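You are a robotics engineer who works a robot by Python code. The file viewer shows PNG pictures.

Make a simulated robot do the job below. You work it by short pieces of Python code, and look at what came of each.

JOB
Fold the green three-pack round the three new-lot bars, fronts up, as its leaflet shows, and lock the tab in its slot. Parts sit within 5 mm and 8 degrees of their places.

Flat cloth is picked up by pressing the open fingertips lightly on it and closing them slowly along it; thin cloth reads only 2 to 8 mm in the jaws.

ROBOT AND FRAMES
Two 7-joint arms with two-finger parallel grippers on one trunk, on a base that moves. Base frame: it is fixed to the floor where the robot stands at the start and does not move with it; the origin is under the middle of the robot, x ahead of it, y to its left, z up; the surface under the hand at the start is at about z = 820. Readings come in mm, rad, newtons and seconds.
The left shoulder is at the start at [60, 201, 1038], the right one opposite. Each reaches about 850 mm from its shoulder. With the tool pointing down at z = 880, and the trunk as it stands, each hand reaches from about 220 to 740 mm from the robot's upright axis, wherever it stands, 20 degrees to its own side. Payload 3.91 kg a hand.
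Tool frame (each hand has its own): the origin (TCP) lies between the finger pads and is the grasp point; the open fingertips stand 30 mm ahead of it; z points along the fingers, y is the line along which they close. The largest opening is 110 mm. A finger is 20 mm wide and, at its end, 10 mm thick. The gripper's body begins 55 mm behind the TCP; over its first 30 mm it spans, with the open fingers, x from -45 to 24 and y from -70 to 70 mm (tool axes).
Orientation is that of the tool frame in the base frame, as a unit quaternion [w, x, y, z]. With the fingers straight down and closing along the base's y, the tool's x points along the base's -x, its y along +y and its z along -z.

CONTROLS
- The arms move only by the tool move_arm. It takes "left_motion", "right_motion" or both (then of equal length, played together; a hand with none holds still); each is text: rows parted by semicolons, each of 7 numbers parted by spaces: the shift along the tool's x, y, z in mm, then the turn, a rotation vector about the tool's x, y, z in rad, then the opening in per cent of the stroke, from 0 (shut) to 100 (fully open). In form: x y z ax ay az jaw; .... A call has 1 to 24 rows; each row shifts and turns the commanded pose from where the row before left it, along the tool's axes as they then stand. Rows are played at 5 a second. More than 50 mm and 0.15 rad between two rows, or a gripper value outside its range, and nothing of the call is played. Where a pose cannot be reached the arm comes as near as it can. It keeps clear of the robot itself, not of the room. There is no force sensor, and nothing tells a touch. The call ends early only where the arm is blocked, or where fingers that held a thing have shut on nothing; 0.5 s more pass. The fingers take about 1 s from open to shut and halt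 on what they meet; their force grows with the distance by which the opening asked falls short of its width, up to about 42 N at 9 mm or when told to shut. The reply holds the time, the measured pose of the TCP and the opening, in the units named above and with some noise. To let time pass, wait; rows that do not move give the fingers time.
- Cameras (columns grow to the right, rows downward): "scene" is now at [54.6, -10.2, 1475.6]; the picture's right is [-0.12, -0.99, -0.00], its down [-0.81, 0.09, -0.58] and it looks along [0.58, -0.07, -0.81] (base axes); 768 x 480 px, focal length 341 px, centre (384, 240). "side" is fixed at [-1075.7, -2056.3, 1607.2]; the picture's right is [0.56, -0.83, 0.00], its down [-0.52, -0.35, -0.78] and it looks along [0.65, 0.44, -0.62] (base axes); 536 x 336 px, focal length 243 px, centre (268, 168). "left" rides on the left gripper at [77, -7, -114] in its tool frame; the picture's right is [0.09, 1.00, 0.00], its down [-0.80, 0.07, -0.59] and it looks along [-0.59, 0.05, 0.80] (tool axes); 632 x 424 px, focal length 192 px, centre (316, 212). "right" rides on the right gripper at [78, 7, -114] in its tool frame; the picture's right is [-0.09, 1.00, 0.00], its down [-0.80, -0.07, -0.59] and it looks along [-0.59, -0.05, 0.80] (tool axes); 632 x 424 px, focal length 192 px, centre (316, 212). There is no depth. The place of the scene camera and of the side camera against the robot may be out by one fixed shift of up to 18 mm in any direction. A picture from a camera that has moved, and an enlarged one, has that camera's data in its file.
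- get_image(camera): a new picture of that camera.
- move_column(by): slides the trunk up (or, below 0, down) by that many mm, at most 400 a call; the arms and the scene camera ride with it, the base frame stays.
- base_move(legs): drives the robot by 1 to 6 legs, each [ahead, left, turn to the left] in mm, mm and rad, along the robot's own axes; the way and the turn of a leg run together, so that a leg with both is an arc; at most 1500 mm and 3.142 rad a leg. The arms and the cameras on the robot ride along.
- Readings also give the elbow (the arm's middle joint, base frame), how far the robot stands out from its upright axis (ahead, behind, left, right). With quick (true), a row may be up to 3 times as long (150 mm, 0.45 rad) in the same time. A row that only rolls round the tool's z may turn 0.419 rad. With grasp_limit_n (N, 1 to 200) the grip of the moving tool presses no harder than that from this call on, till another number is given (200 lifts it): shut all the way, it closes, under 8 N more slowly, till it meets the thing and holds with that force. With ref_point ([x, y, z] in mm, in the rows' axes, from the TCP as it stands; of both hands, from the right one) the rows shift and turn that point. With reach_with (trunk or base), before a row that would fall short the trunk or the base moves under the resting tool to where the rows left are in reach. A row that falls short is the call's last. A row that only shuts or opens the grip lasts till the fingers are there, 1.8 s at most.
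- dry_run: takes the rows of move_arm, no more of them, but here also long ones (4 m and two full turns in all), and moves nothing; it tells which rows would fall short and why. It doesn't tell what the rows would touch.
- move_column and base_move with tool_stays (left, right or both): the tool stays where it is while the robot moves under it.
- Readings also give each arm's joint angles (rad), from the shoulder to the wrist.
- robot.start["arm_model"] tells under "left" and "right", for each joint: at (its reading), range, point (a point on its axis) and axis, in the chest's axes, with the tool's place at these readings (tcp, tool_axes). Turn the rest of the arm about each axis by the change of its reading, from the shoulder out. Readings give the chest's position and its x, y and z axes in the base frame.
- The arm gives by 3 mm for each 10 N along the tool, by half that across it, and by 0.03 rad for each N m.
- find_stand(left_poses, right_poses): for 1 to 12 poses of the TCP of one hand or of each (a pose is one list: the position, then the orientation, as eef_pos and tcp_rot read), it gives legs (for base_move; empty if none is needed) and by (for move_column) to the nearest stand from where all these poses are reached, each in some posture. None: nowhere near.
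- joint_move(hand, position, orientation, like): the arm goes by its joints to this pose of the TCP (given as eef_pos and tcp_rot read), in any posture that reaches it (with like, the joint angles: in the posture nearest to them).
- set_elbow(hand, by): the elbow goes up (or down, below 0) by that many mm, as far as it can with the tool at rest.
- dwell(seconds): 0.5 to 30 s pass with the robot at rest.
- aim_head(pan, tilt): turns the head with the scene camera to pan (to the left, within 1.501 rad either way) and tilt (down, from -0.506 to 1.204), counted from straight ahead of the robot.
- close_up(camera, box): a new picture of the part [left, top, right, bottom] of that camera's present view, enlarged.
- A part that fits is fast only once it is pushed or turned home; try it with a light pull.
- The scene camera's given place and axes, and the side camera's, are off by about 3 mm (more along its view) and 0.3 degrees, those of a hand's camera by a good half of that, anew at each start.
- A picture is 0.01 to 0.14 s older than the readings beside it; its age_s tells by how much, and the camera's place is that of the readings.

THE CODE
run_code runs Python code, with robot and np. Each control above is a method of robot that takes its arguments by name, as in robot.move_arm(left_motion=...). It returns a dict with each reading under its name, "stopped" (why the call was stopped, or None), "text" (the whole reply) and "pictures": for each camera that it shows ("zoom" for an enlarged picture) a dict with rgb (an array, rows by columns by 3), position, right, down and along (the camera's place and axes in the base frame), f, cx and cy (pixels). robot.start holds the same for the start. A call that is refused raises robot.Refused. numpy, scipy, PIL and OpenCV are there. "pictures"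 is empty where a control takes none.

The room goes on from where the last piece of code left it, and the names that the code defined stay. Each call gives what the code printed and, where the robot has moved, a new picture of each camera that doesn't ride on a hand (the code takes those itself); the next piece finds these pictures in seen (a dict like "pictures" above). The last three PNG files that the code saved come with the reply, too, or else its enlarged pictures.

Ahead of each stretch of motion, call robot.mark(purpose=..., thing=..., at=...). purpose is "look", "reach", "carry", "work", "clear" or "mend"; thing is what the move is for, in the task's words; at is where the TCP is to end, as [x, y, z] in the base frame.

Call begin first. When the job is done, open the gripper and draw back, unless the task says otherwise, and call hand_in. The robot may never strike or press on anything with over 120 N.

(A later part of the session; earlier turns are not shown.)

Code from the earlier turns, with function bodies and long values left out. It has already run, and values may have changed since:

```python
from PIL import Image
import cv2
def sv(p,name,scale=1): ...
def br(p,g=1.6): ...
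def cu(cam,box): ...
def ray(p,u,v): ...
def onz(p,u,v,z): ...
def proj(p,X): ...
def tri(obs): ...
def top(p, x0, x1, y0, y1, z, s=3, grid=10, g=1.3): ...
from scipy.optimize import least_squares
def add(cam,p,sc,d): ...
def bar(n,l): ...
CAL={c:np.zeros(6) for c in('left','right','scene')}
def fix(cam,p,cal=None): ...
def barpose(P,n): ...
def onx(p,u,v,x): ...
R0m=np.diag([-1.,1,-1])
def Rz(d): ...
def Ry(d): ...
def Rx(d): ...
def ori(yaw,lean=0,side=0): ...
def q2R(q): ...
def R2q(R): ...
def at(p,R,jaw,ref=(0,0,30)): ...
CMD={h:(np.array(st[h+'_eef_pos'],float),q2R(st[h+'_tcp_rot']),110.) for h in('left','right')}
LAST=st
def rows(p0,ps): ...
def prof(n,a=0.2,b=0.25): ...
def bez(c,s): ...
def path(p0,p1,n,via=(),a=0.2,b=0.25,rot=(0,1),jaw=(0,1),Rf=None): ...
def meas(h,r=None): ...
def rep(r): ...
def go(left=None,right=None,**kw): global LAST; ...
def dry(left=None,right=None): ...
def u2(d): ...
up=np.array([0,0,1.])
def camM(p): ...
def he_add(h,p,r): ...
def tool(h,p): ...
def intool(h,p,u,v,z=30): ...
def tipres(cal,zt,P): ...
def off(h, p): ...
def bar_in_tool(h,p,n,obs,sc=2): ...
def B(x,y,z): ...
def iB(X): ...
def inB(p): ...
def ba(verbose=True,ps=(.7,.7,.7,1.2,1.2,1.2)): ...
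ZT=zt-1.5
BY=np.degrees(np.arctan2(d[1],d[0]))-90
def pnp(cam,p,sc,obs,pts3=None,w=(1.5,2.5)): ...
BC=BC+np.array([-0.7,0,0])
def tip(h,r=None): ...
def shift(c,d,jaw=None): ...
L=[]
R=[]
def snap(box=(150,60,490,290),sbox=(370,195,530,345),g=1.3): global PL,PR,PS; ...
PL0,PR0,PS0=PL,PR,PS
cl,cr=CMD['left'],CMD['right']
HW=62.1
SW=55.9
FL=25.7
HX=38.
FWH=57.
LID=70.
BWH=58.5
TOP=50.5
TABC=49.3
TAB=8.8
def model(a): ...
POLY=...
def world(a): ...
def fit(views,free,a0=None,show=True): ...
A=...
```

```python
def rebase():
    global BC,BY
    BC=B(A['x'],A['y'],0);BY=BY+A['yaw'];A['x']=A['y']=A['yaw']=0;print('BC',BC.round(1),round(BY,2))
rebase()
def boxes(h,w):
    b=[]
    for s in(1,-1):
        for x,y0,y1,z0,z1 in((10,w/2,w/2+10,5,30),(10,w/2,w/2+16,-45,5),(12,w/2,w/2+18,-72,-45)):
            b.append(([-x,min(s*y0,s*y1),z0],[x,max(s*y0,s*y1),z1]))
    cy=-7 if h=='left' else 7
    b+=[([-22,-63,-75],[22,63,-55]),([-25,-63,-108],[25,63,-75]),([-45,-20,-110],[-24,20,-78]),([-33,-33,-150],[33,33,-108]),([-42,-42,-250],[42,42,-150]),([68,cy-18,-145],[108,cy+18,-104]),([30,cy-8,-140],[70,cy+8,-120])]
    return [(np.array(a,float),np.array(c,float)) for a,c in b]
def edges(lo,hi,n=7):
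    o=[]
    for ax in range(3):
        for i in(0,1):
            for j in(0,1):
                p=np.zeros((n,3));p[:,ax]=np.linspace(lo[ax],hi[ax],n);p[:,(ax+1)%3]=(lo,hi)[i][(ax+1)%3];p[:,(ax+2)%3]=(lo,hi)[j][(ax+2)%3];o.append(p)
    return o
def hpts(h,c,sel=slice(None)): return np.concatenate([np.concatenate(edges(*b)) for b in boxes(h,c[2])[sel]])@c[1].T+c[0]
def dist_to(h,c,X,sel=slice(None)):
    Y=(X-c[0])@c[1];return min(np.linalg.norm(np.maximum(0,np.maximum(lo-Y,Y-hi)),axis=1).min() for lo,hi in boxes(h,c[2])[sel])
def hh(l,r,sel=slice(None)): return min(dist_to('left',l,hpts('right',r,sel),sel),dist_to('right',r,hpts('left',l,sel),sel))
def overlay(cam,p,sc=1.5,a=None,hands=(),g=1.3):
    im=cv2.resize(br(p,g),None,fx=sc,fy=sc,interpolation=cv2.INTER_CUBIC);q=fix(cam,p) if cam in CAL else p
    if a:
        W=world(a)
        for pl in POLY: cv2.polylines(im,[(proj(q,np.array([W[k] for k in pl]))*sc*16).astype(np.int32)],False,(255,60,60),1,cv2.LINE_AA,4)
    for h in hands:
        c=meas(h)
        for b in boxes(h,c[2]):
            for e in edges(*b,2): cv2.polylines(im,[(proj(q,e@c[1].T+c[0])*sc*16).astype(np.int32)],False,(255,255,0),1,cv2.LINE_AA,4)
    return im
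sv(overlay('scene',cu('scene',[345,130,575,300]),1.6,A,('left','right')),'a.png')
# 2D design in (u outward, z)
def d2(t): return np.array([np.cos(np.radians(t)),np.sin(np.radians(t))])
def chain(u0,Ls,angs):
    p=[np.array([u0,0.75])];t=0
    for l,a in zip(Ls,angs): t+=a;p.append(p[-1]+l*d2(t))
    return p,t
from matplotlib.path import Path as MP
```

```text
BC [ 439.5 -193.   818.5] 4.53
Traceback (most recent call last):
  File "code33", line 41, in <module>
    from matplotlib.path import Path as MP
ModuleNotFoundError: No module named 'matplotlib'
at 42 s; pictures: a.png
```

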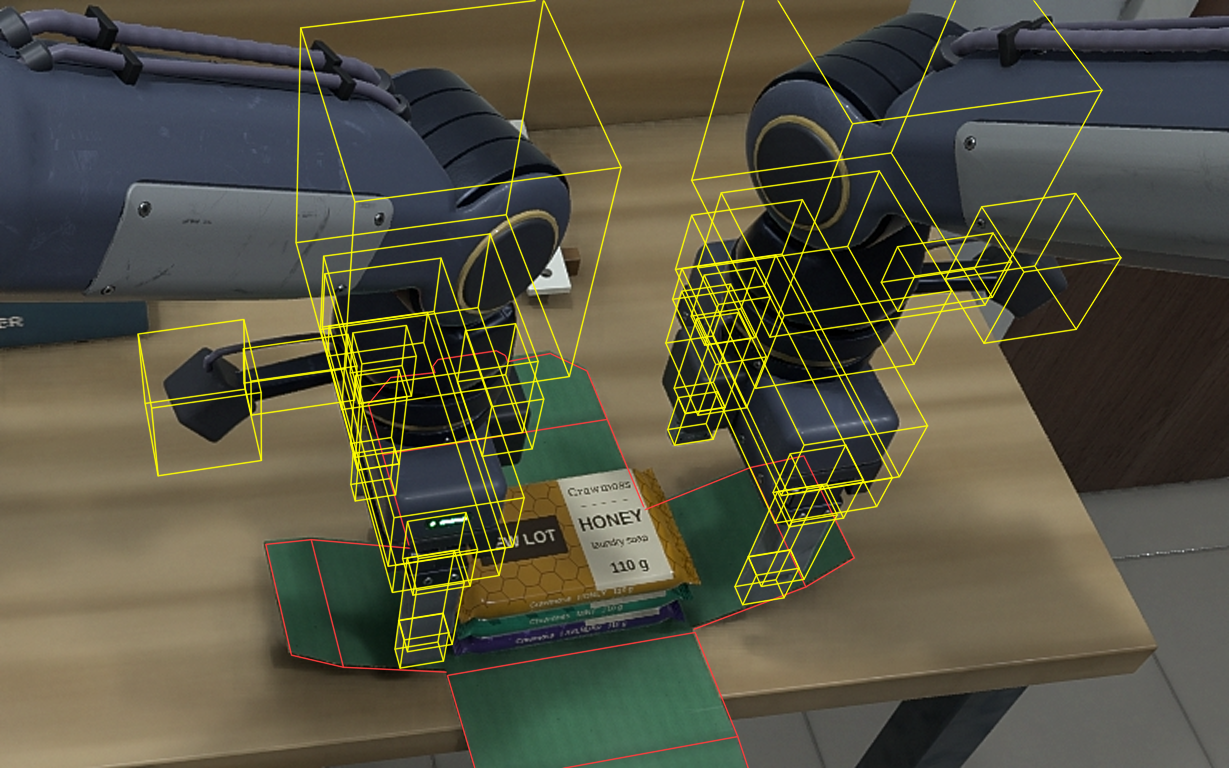

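```python
from scipy.optimize import minimize
def contacts(p,polys):
    out=[]
    for poly in polys:
        for i in range(len(p)-1):
            e=p[i+1]-p[i];l=np.linalg.norm(e);e=e/l;n=np.array([e[1],-e[0]])  # outer normal
            for v in poly:
                s=(v-p[i])@e;d=(v-p[i])@n-0.75
                if 0<=s<=l and -2.5<d<0: out.append((i,s,-d,e))
            X=p[i+1];best=None
            for k in range(len(poly)):
                t=poly[(k+1)%len(poly)]-poly[k];t=t/np.linalg.norm(t);m=np.array([t[1],-t[0]]);d=(X-poly[k])@m-0.75
                if best is None or d>best[0]: best=(d,t)
            if best[0]<0: out.append((i,l,-best[0],best[1]))
    return out
def sim(u0,Ls,ks,th0,rest0,shape,poses,mu,stops,K=7.,Y=34.,step=0.6):
    th=np.array(th0,float);rest=np.array(rest0,float);ks=np.array(ks,float);hist=[];prev=[];pp=poses[0]
    def G(q): 
        c,s=np.cos(np.radians(q[2])),np.sin(np.radians(q[2]));return np.array([[c,s],[-s,c]])
    for q1 in poses[1:]:
        q0=np.array(pp,float);n=int(np.linalg.norm((np.array(q1)-q0)*[1,1,.3])/step)+1
        for j in range(1,n+1):
            q=q0+(np.array(q1)-q0)*j/n;polys=[sh@G(q).T+q[:2] for sh in shape]
            def pt(p,i,s): return p[i]+(p[i+1]-p[i])*s/Ls[i]
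            def En(t):
                d=np.abs(t-rest);E=(ks*np.where(d<Y,.5*d*d,Y*(d-Y/2))).sum()*(np.pi/180)**2+(5*np.maximum(0,t-stops)**2).sum()
                p,_=chain(u0,Ls,t);E+=sum(.5*K*c[2]**2 for c in contacts(p,polys))+sum(10*min(0,x[1]-.75)**2 for x in p)
                for i,s,N,e,loc in prev:
                    sl=(pt(p,i,s)-(G(q)@loc+q[:2]))@e;E+=mu*N*np.sqrt(sl*sl+1e-3)
                return E
            th=minimize(En,th,method='Nelder-Mead',options=dict(initial_simplex=np.vstack([th,th+np.eye(len(th))*.3]),xatol=.02,fatol=1e-3)).x
            rest=np.clip(rest,th-Y,th+Y);p,_=chain(u0,Ls,th)
            prev=[(i,s,K*d,e,G(q).T@(pt(p,i,s)-q[:2])) for i,s,d,e in contacts(p,polys)]
        pp=q1;hist.append((th.copy(),rest.copy(),sum(c[2] for c in prev),p,polys))
    return hist
def draw(hist,name,ext=(20,170,-10,110),s=6):
    im=np.full((int((ext[3]-ext[2])*s),int((ext[1]-ext[0])*s),3),255,np.uint8);f=lambda P:np.stack([(P[:,0]-ext[0])*s,(ext[3]-P[:,1])*s],1).astype(np.int32)
    for k,h in enumerate(hist):
        col=tuple(int(x) for x in cv2.applyColorMap(np.uint8([[255*k/len(hist)]]),cv2.COLORMAP_JET)[0,0])
        cv2.polylines(im,[f(np.array(h[3]))],False,col,2)
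        for P_ in h[4]: cv2.polylines(im,[f(P_)],True,col,1)
    Image.fromarray(im).save(name)
shA=[np.array([[0,0],[6,0],[10,5],[10,40],[0,40.]])]   # origin: pad's tip edge; +x outward, +y up the finger
shB=[np.array([[0,0],[20,0],[20,40],[0,40.]])]
def place(u0,Ls,angs,shape,lean,r,gap=0):
    p,t=chain(u0,Ls,angs);e=d2(t);n=np.array([e[1],-e[0]]);c,s=np.cos(np.radians(lean)),np.sin(np.radians(lean));G=np.array([[c,s],[-s,c]])
    for o in np.arange(40,-40,-0.1):
        X=p[-2]+e*r+n*o
        if contacts(p,[sh@G.T+X for sh in shape]): break
    X=X+n*gap;return (X[0],X[1],lean)
KA=[(24,0,32,14,7),(24,0,32,14,0),(34,7,32,14,0),(46,8,31,14,0),(58,8,30,14,0),(70,8,29,15,0),(81,8,28,16,0),(89,9,27,17,0),(93,14,26,17.5,0),(93,30,25,18,0),(93,46,23,18,0),(92,60,20,18,0),(92,72,16,18,0),(91,80,12,18.5,0)]
KB=[(23.5,0,40,16,7),(23.5,0,40,16,0),(34,7,42,17,0),(46,8,45,18,0),(58,8,48,19,0),(70,8,51,20.5,0),(81,8,53,22,0),(89,9,55,24,0),(93,14,56,27,0),(93,30,57,31,0),(93,46,58,33,0),(92,60,58,32,0),(92,72,58,31,0),(91,80,58,29,0)]
QA=[place(HW,[SW,FL],k[:2],shA,*k[2:]) for k in KA];QB=[place(HW,[SW,FL],k[:2],shB,*k[2:]) for k in KB]
print(np.round(QA,1).tolist());print(np.round(QB,1).tolist())
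for nm,sh,Q in(('a',shA,QA),('b',shB,QB)):
    for mu in(0.4,1.1):
        H=sim(HW,[SW,FL],[130,130],[24,0],[24,0],sh,Q,mu,np.array([96,104]),step=1)
        print(nm,mu,[tuple(np.round([*h[0],h[2]]).astype(int).tolist()) for h in H])
    draw(H,nm+'.png')
```

```text
[[132.3, 14.8, 32.0], [129.5, 21.2, 32.0], [121.8, 37.9, 32.0], [110.5, 51.3, 31.0], [98.1, 60.7, 30.0], [85.0, 67.8, 29.0], [71.8, 71.9, 28.0], [61.4, 73.6, 27.0], [54.7, 73.5, 26.0], [50.0, 72.1, 25.0], [46.0, 68.9, 23.0], [44.6, 65.7, 20.0], [43.0, 62.3, 16.0], [43.0, 60.5, 12.0]]
[[133.1, 17.9, 40.0], [130.3, 24.3, 40.0], [122.5, 41.8, 42.0], [112.1, 55.1, 45.0], [100.1, 65.2, 48.0], [86.2, 73.2, 51.0], [71.9, 77.9, 53.0], [60.4, 80.5, 55.0], [51.6, 82.5, 56.0], [42.9, 83.0, 57.0], [38.5, 83.1, 58.0], [36.9, 81.1, 58.0], [34.2, 78.7, 58.0], [35.0, 76.8, 58.0]]
a 0.4 [(24, 0, 0), (35, 4, 0), (46, 7, 1), (58, 7, 1), (70, 7, 1), (81, 7, 1), (89, 8, 1), (94, 8, 1), (96, 17, 2), (96, 32, 5), (96, 45, 5), (96, 60, 5), (96, 67, 6)]
a 1.1 [(24, 0, 0), (35, 3, 0), (46, 7, 1), (58, 6, 1), (70, 7, 1), (81, 7, 1), (89, 7, 1), (95, 7, 1), (96, 16, 2), (96, 33, 4), (96, 46, 5), (95, 62, 5), (95, 70, 6)]
b 0.4 [(24, 0, 0), (35, 3, 0), (47, 5, 1), (58, 8, 1), (70, 9, 1), (81, 9, 1), (89, 10, 1), (94, 11, 1), (96, 20, 2), (96, 28, 5), (96, 40, 7), (97, 56, 7), (96, 65, 7)]
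b 1.1 [(24, 0, 0), (35, 3, 0), (47, 5, 1), (58, 8, 1), (70, 8, 1), (81, 9, 1), (89, 9, 1), (94, 10, 1), (96, 20, 2), (97, 28, 5), (96, 41, 6), (97, 54, 7), (95, 67, 6)]
at 42 s; pictures: a.png, b.png
```

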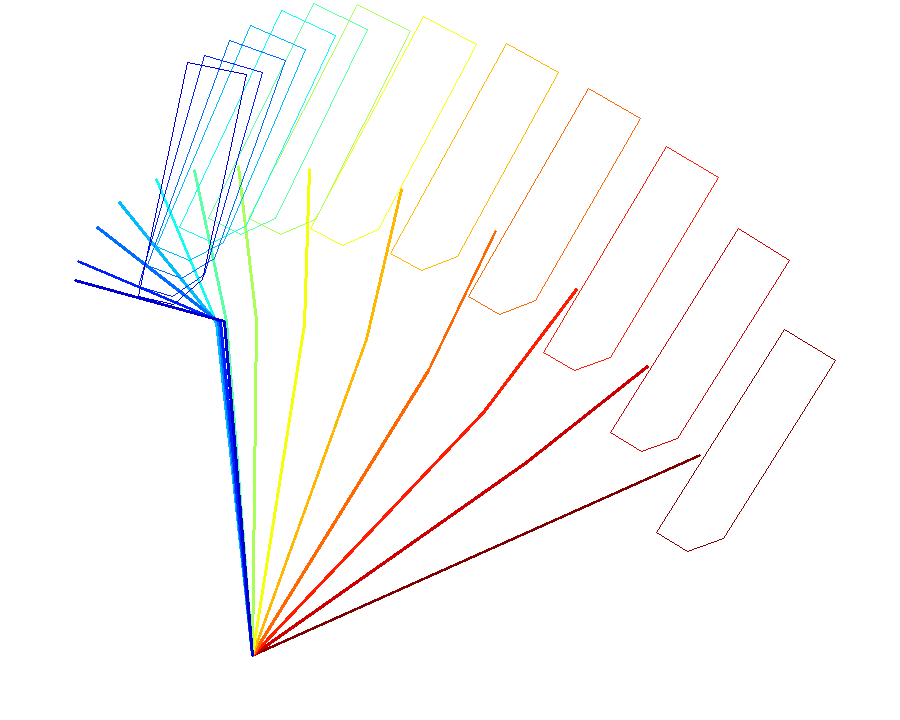

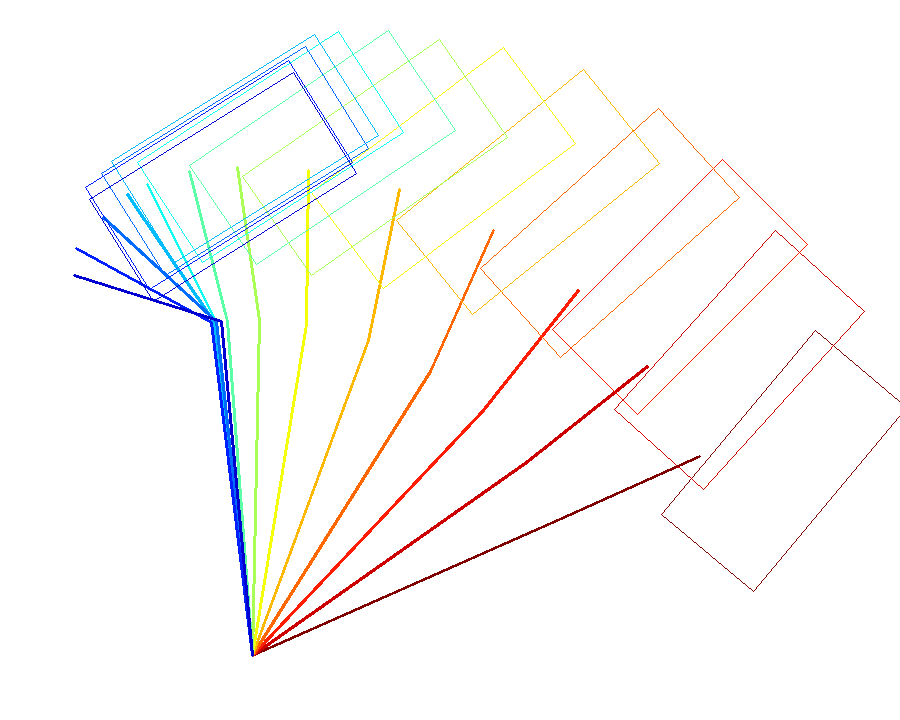

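```python
OFF={'left':np.array([-1.5,1.2,1.2]),'right':np.array([-0.5,1.5,0.3])};ZO=1.0
def poseA(u,z,tau,x=17,w=84,back=0): return at(B(x,-u,z+ZO),Rz(BY)@Ry(back)@Rx(tau)@R0m,w,(0,-w/2,30))
def poseB(u,z,lam,x=-10,w=0): return at(B(x,u,z+ZO),ori(BY-90,lam),w,(-10,0,30))
def cmd(h,ps): return [(p[0]-OFF[h],p[1],p[2]) for p in ps]
def cur(h): c=CMD[h];return (c[0]+OFF[h],c[1],c[2])
def quad(a,b,c,d,n=12):
    s=np.linspace(0,1,n)[:,None,None];t=np.linspace(0,1,n)[None,:,None];return ((a*(1-s)+b*s)*(1-t)+(d*(1-s)+c*s)*t).reshape(-1,3)
def cloud(a,parts='lrfbs'):
    W=world(a);Q={'l':[('baseFL','wallL_F','wallL_B','baseBL'),('wallL_F','flapL_F','flapL_B','wallL_B')],'r':[('baseFR','wallR_F','wallR_B','baseBR'),('wallR_F','flapR_F','flapR_B','wallR_B')],
    'f':[('fw0L','fw1L','fw1R','fw0R'),('fw1L','lid_L','lid_R','fw1R')],'b':[('bw0L','bw1L','bw1R','bw0R'),('bw1L','topL0','topR0','bw1R'),('topL0','topL1','topR1','topR0'),('tabL0','tabL2','tabR2','tabR0')]}
    o=[quad(*[W[k] for k in q],n=24) for c in parts if c in Q for q in Q[c]]
    if 's' in parts: o+=[quad(B(-35,-y,z),B(35,-y,z),B(35,y,z),B(-35,y,z),24) for y,z in((49,50),(58,45))]
    return np.concatenate(o)
SA=[poseA(*q) for q in QA];SB=[poseB(*q) for q in QB]
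cl,cr=cur('left'),cur('right');Y_=Rz(BY)[:,1];X_=Rz(BY)[:,0]
a0=poseA(138,15,32);b0=poseB(140,19,40)
Ra=path(cr,a0,16,via=[cr[0]+up*55-Y_*30,a0[0]+up*55-Y_*45],rot=(.03,.9),a=.12,b=.2)
La=[cl]*4+path(cl,b0,12,via=[cl[0]+up*15+Y_*60,b0[0]+up*30+Y_*35],rot=(.1,.9),jaw=(.25,.8))
X=cloud(A)
print([round(dist_to('right',p,X)) for p in Ra]);print([round(dist_to('left',p,X)) for p in La])
print('table',[round(hpts('right',p)[:,2].min()-ZT) for p in Ra+SA],[round(hpts('left',p)[:,2].min()-ZT) for p in La+SB])
print('hh',[round(hh(l,r)) for l,r in zip(La+SB,Ra+SA)],[round(hh(l,r,slice(6,None))) for l,r in zip(SB,SA)])
print('ymax low',max(hpts('left',p)[hpts('left',p)[:,2]<ZT+45][:,1].max() for p in La[-4:]))
dry(left=(La+SB)[1::2],right=(Ra+SA)[1::2]);print(rows(cr,Ra)[1])
```

```text
[16, 21, 29, 35, 35, 36, 37, 36, 34, 30, 25, 19, 13, 12, 12, 11]
[15, 15, 15, 15, 18, 25, 20, 14, 13, 14, 15, 16, 14, 12, 11, 11]
table [48, 55, 61, 66, 68, 69, 67, 64, 60, 53, 46, 37, 27, 18, 13, 11, 11, 17, 34, 47, 57, 64, 68, 70, 70, 69, 66, 63, 60, 59] [44, 44, 44, 44, 45, 47, 48, 47, 44, 40, 34, 28, 20, 13, 9, 7, 6, 12, 29, 42, 51, 59, 63, 62, 61, 58, 55, 53, 51, 49]
hh [73, 79, 88, 99, 113, 129, 160, 186, 211, 224, 230, 231, 226, 215, 207, 204, 192, 186, 171, 149, 124, 98, 72, 53, 40, 29, 19, 13, 7, 7] [265, 259, 247, 229, 208, 184, 158, 138, 122, 107, 96, 86, 73, 66]
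ymax low -9.24375778021653
left [36.198  0.187]
right [35.692  0.281]
every row is in reach
[np.float64(11.71039943778482), np.float64(0.14033724210446358)]
at 42 s; pictures: scene, side
```

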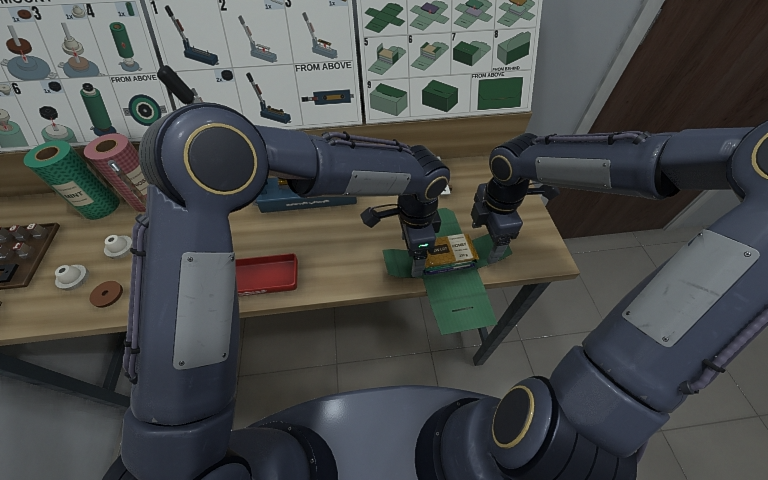

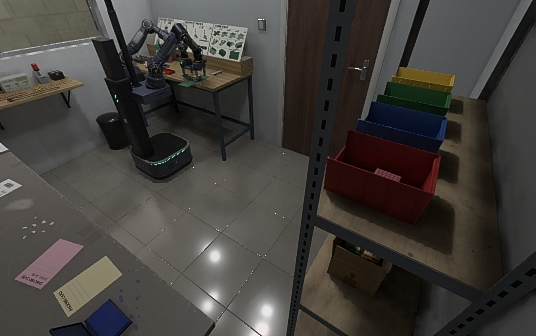

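```python
b0=poseB(140,21,40)
La=[cl]*4+path(cl,b0,12,via=[cl[0]+up*15+Y_*60,b0[0]+up*30+Y_*35],rot=(.1,.9),jaw=(.25,.8))
robot.mark(purpose='reach',thing='outer faces of the side walls',at=list(a0[0]))
r=go(left=cmd('left',La),right=cmd('right',Ra),grasp_limit_n=20)
assert not r['stopped']
robot.mark(purpose='work',thing='side walls of the three-pack (fold upright)',at=list(SA[7][0]))
r=go(left=cmd('left',SB[1:8]),right=cmd('right',SA[1:8]))
snap()
```

```text
t 46.0 stopped None chest [2.4, -0.8, 1036.3]
left tip [418.7 -47.4 833.7] err [-0.5  0.4  0.8] rot [ 1.  2. -3.] jaw 39.8 q [ 14.  52.  35. 113. -30.  16. -50.] elbow [322.2, 333.8, 1208.2]
right tip [ 464.2 -293.9  857.5] err [-0.8  1.3  1. ] rot [1. 2. 1.] jaw 83.8 q [ 42.  39.  25.  88.  -6.  63. -23.] elbow [218.1, -427.5, 1233.8]
t 48.5 stopped None chest [2.9, -1.6, 1035.8]
left tip [ 424.2 -127.6  890.9] err [-1.5  1.5  0.3] rot [ 1. -3. -4.] jaw 0.0 q [ 15.  59.  46. 110. -27.  10. -52.] elbow [339.8, 332.6, 1174.5]
right tip [ 460.2 -215.2  911.8] err [ 1.3  1.7 -0.2] rot [ 8. -2. -1.] jaw 83.8 q [32. 30. 28. 97. -8. 59. -7.] elbow [205.3, -385.7, 1278.2]
left tipB [-10.1  66.4  72.4] [-12.   65.2  73. ]
right tipB [ 18.9 -23.8  93.3] [ 19.3 -24.7  93.6]
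at 49 s; pictures: scene, side, a.png, b.png, c.png
```

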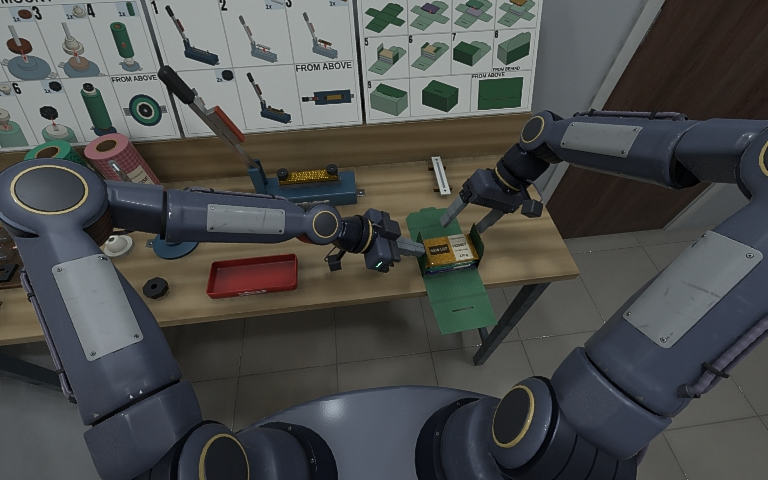

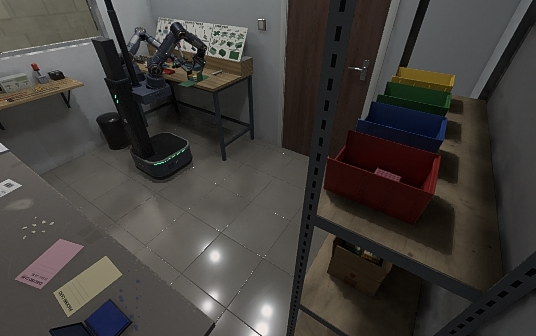

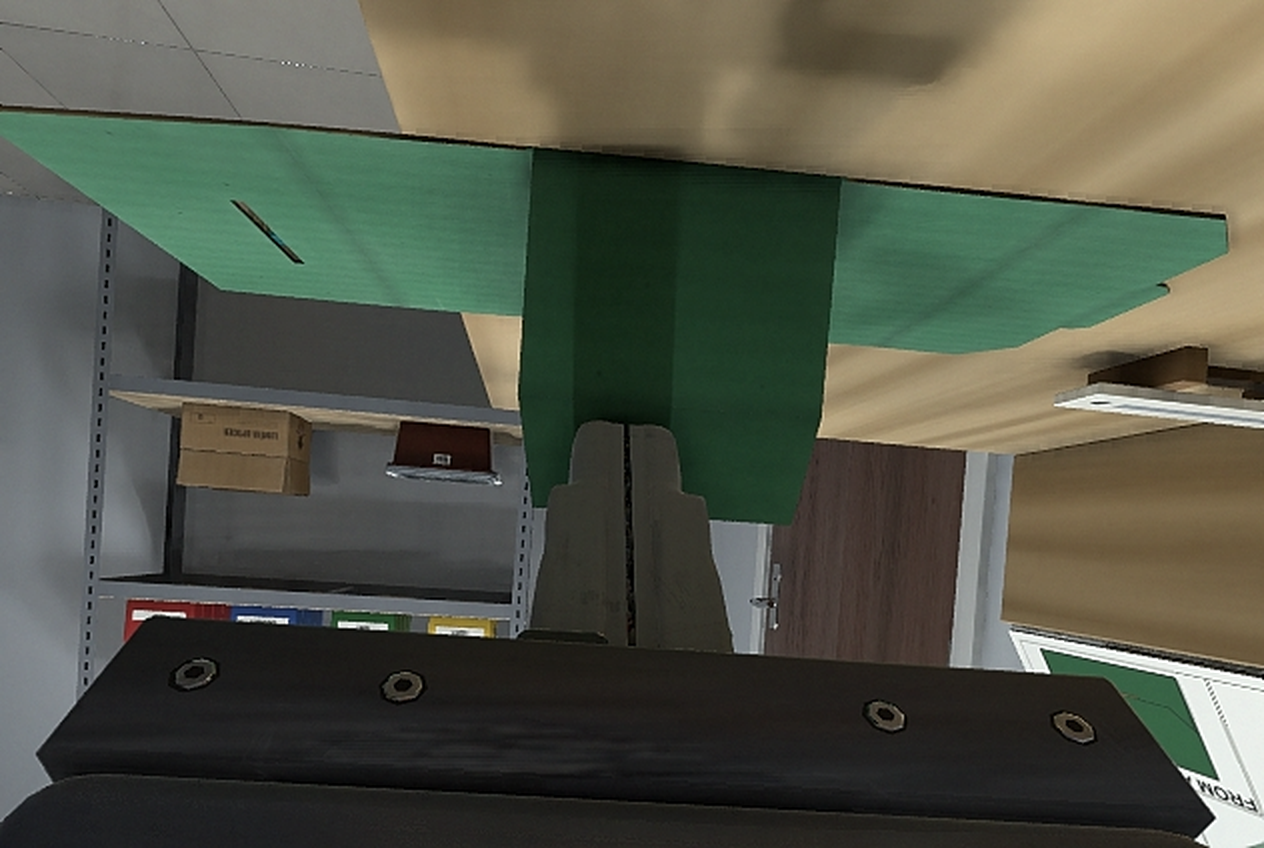

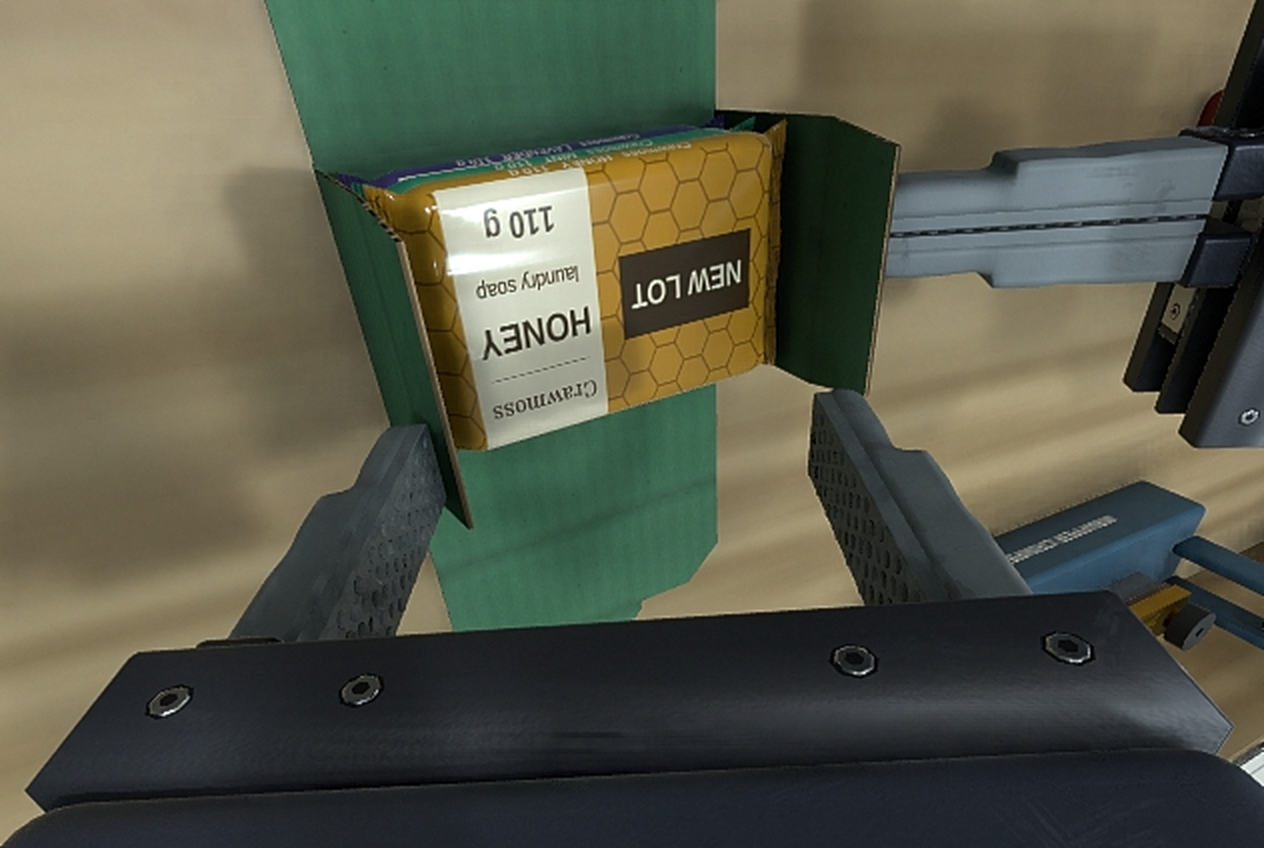

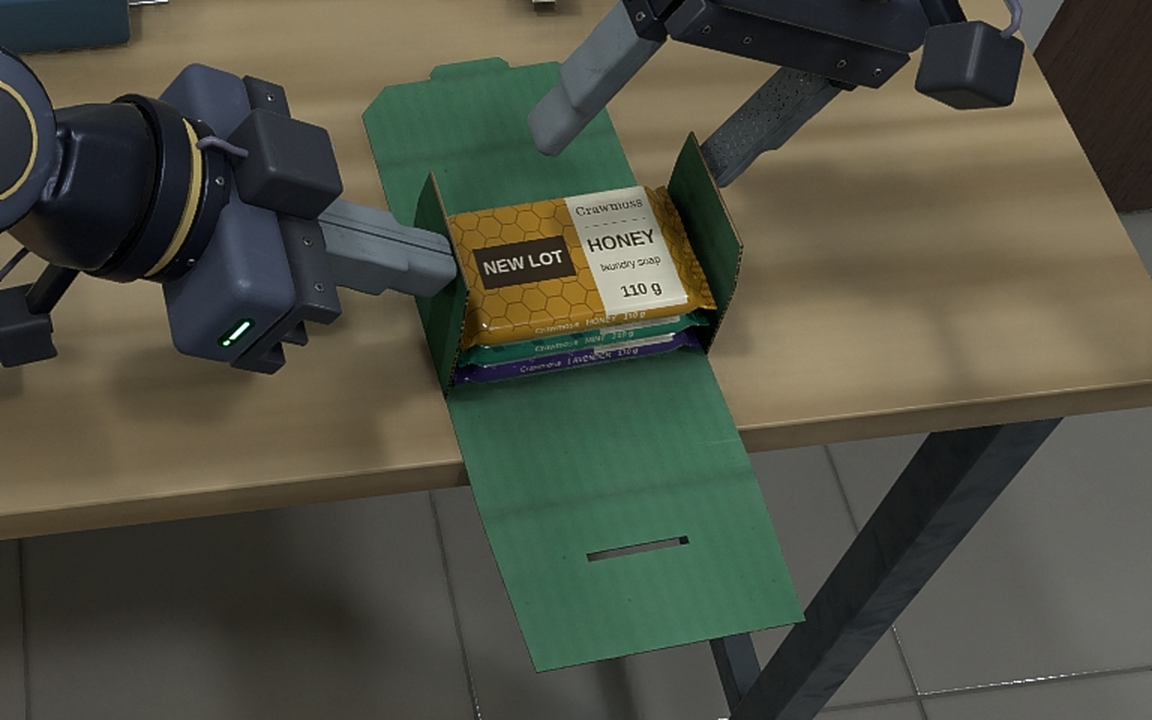

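```python
A.update(lw=89,rw=89,lf=7,rf=7)
A=fit([('right',PR,2,{'flapL_F':(898,144),'flapL_B':(867,396),'wallL_F':(836,117),'baseFL':(716,110),'baseFR':(314,169),'flapR_F':(398,240),'flapR_B':(471,527),'topL0':(718,541),'topL1':(690,582)}),
('scene',PS,1.5,{'flapL_B':(432,172),'flapL_F':(467,290),'flapR_F':(742,248),'flapR_B':(692,132),'lid_L':(537,672),'lid_R':(805,620),'topL0':(363,117),'topL1':(387,86)}),
('left',PL,2,{'flapL_B':(791,524),'wallL_B':(822,415),'wallL_F':(519,388),'topL0':(1226,220),'topL1':(1228,251),'lid_R':(222,290)})],['lw','rw','lf','rf','x','y','yaw'])
OFF['right']=np.array([0.5,1.4,0]);OFF['left']=np.array([-1.8,1.2,0.7])
def dense(Q,k):
    Q=np.array(Q);t=np.linspace(0,len(Q)-1,k+1)[1:];return [tuple(np.interp(x,np.arange(len(Q)),Q[:,i]) for i in range(Q.shape[1])) for x in t]
qa=dense(QA[7:],8);qb=dense(QB[7:],8)
robot.mark(purpose='work',thing='dust flaps of the three-pack (fold in)',at=list(SA[-1][0]))
r=go(left=cmd('left',[poseB(*q) for q in qb]),right=cmd('right',[poseA(*q) for q in qa]))
snap()
```

```text
rms 0.68 lw=90.9(0.8) rw=86.4(2.8) lf=5.1(2.5) rf=16.2(8.9) x=0.6(0.8) y=-0.4(0.7) yaw=-0.1(0.1)
t 50.6 stopped None chest [2.8, -1.4, 1035.8]
left tip [ 426.4 -152.4  887.7] err [-1.8  2.5  0.6] rot [ 0. -3.  0.] jaw 0.0 q [ 13.  63.  46. 108. -27.   7. -52.] elbow [356.9, 317.3, 1156.6]
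right tip [ 456.7 -191.6  891. ] err [0.5 3.3 2.2] rot [ 1. -4.  1.] jaw 83.8 q [ 17.  30.  20. 102. -23.  53.  11.] elbow [224.4, -347.5, 1294.1]
left tipB [-9.9 41.6 69.2] [-10.1  39.5  69.7]
right tipB [17.3  0.  72.5] [17.3 -1.  71.6]
at 51 s; pictures: scene, side, a.png, b.png, c.png
```

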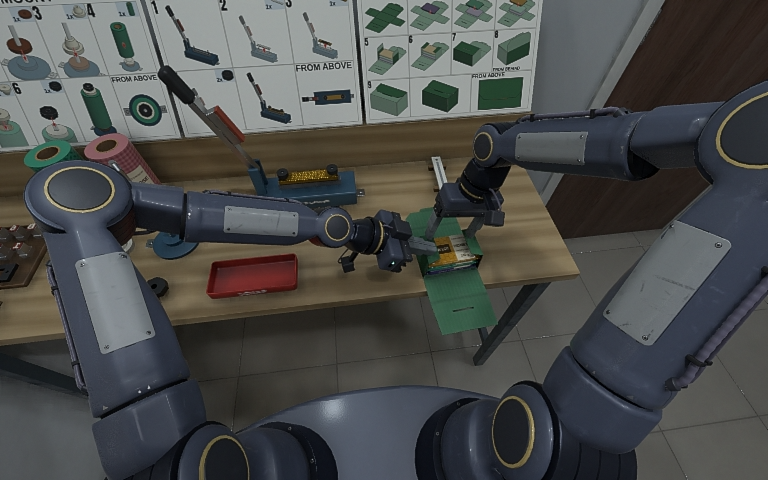

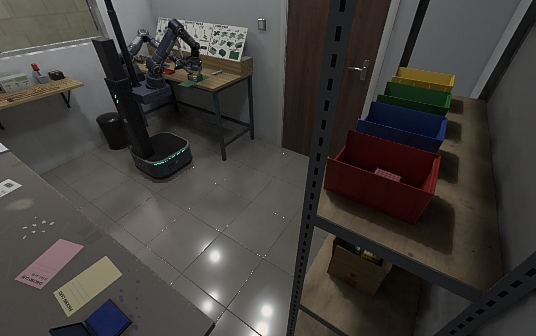

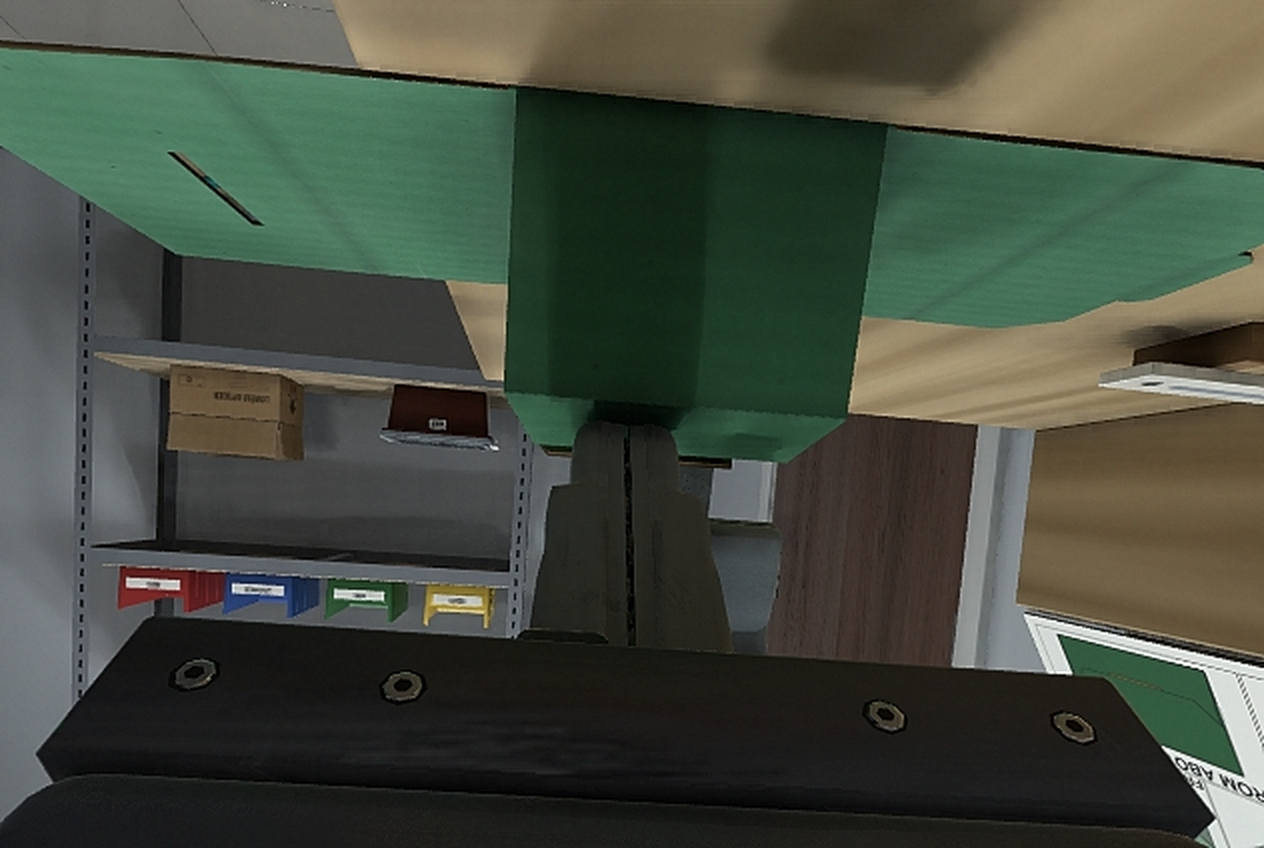

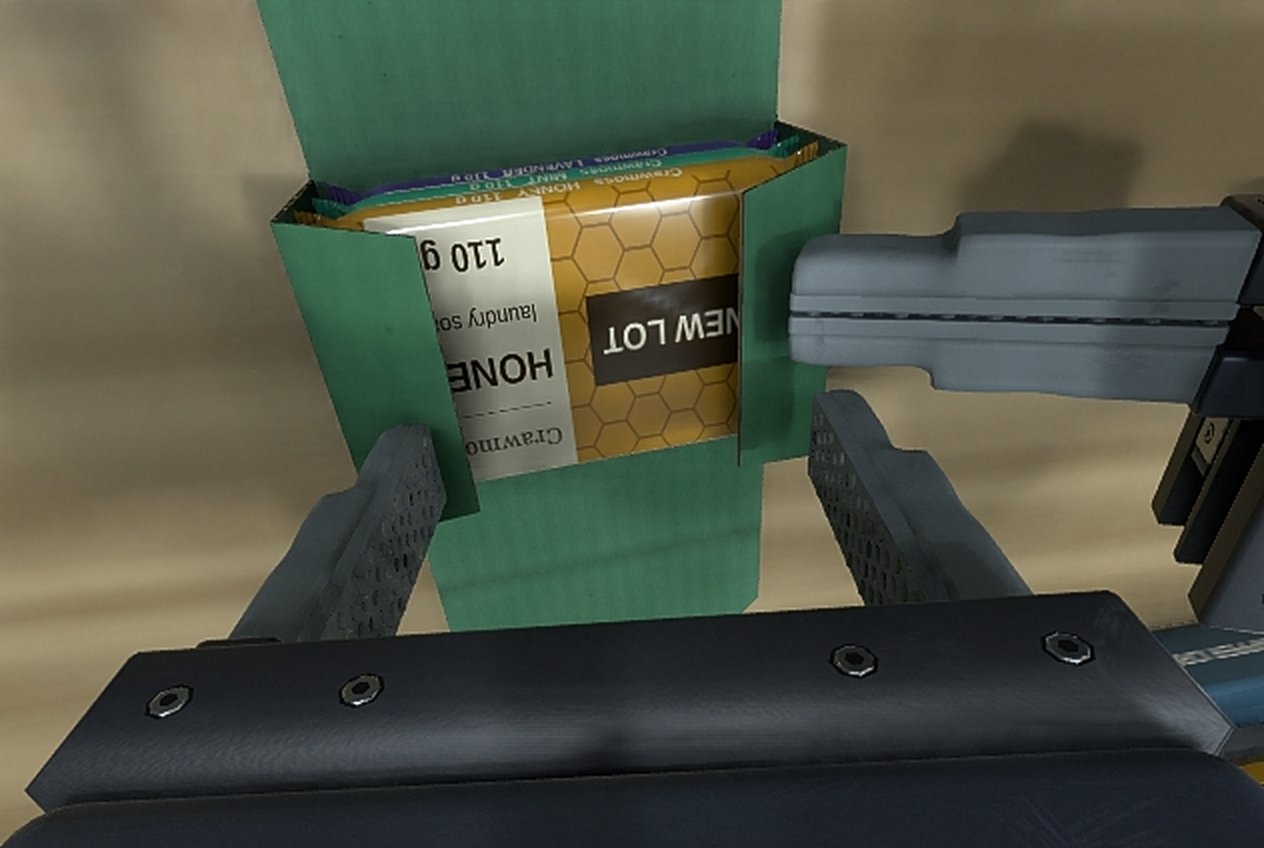

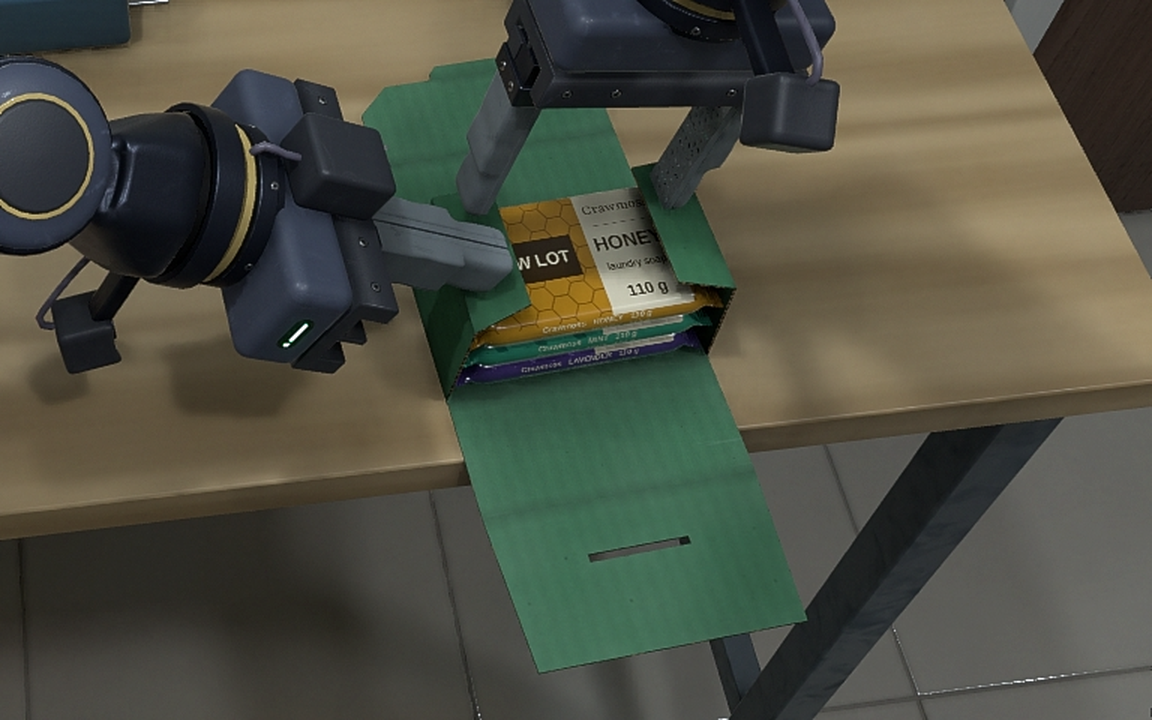

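```python
A.update(lw=94,rw=94,lf=70,rf=70)
A=fit([('right',PR,2,{'flapL_F':(741,193),'flapL_B':(739,466),'wallL_F':(846,146),'baseFL':(778,122),'baseFR':(310,179),'wallR_F':(273,221),'flapR_F':(414,237),'flapR_B':(480,512),'topL0':(759,595)}),
('scene',PS,1.5,{'flapL_F':(529,307),'wallL_F':(476,334),'baseFL':(447,399),'flapR_F':(679,282),'wallR_F':(735,288),'baseFR':(709,354),'flapR_B':(632,168),'lid_L':(539,673),'lid_R':(807,620),'topL1':(387,86)}),
('left',PL,2,{'flapL_B':(788,462),'wallL_B':(848,418),'wallL_F':(504,393),'lid_R':(175,252)})],['lw','rw','lf','rf','x','y','yaw'])
sv(overlay('right',cu('right',[200,70,400,204]),2,A),'a.png');sv(overlay('left',cu('left',[230,70,430,204]),2,A),'b.png')
```

```text
rms 0.55 lw=98.1(0.5) rw=91.1(0.4) lf=66.0(1.5) rf=76.8(1.9) x=0.3(0.7) y=-0.2(0.7) yaw=0.1(0.1)
at 51 s; pictures: a.png, b.png
```

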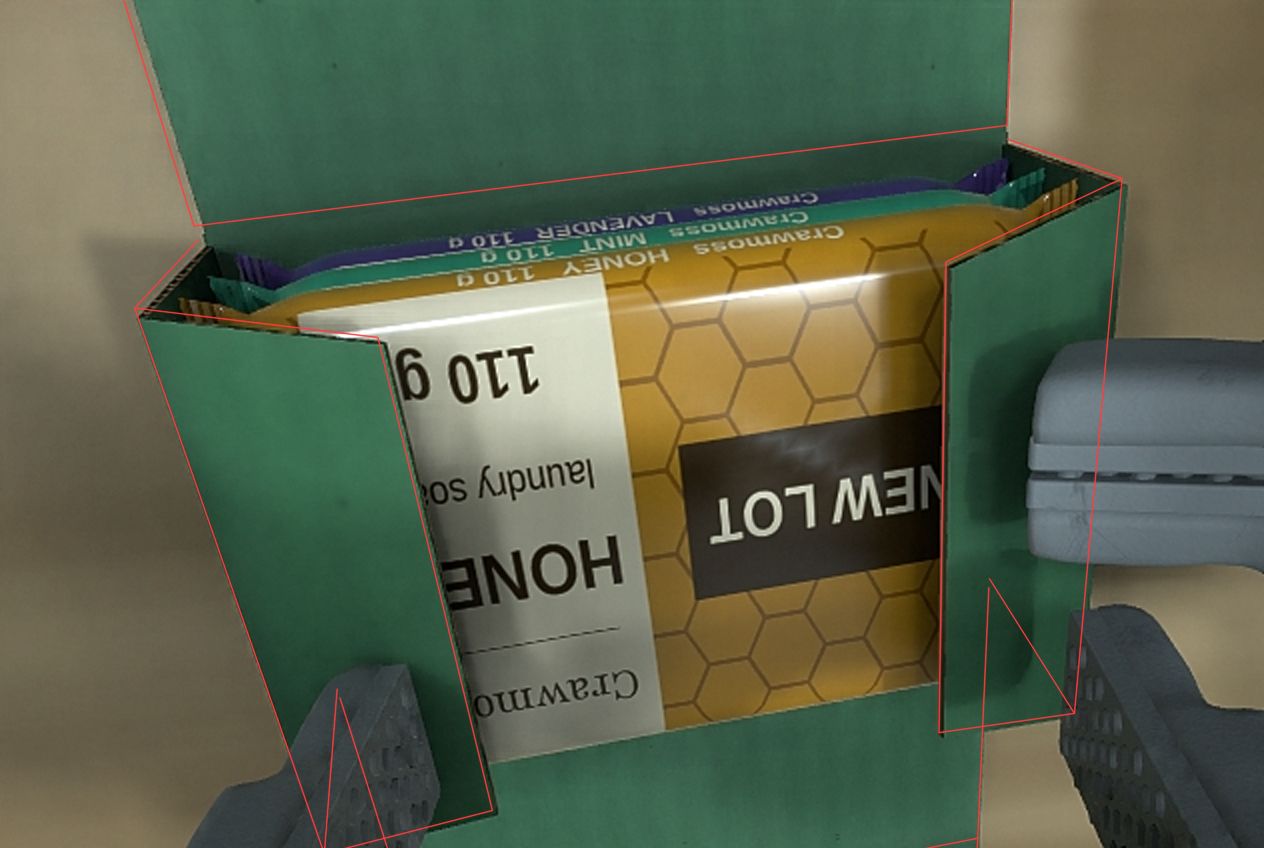

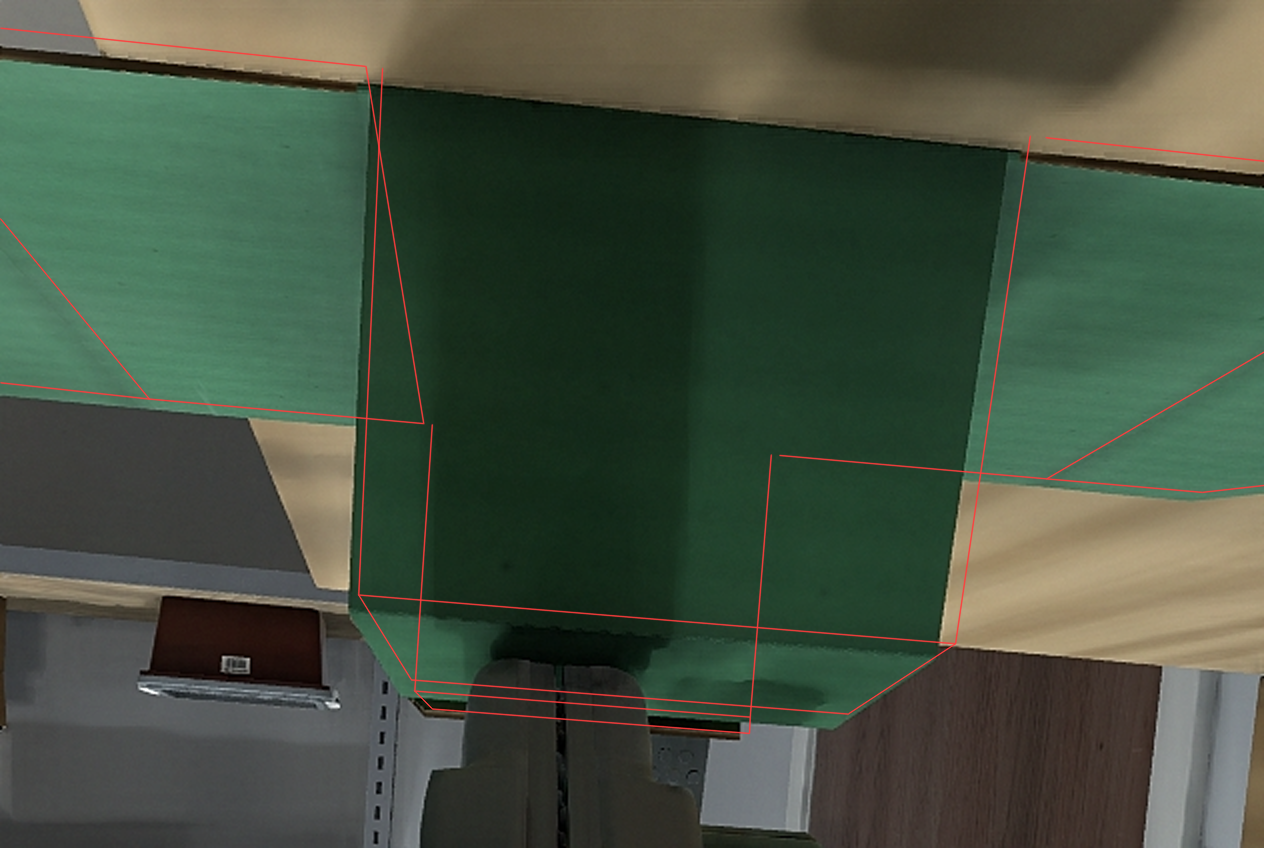

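```python
cl,cr=CMD['left'],CMD['right']
hold=at(B(17,0,58.7)-np.array([0.5,2.0,0]),Rz(BY)@R0m,78)
robot.mark(purpose='work',thing='dust flaps of the three-pack (hold both down)',at=list(hold[0]))
r=go(left=path(cl,shift(cl,[0,3,-0.5]),3),right=path(cr,hold,5,jaw=(0,.1),b=.4))
snap()
```

```text
t 52.1 stopped None chest [3.0, -1.2, 1035.7]
left tip [ 426.1 -150.8  886.3] err [-1.9  1.  -0.3] rot [ 2. -3.  3.] jaw 0.0 q [ 13.  63.  46. 108. -27.   7. -52.] elbow [353.0, 321.0, 1156.1]
right tip [ 455.1 -192.   879.1] err [-0.7  1.6  1.9] rot [2. 4. 1.] jaw 79.6 q [  6.  32.  14. 104. -35.  54.  25.] elbow [238.4, -317.3, 1300.3]
left tipB [-10.   43.1  67.8] [-10.   42.6  68.8]
right tipB [15.6 -0.2 60.6] [16.8  0.6 60.6]
at 52 s; pictures: scene, side, a.png, b.png, c.png
```

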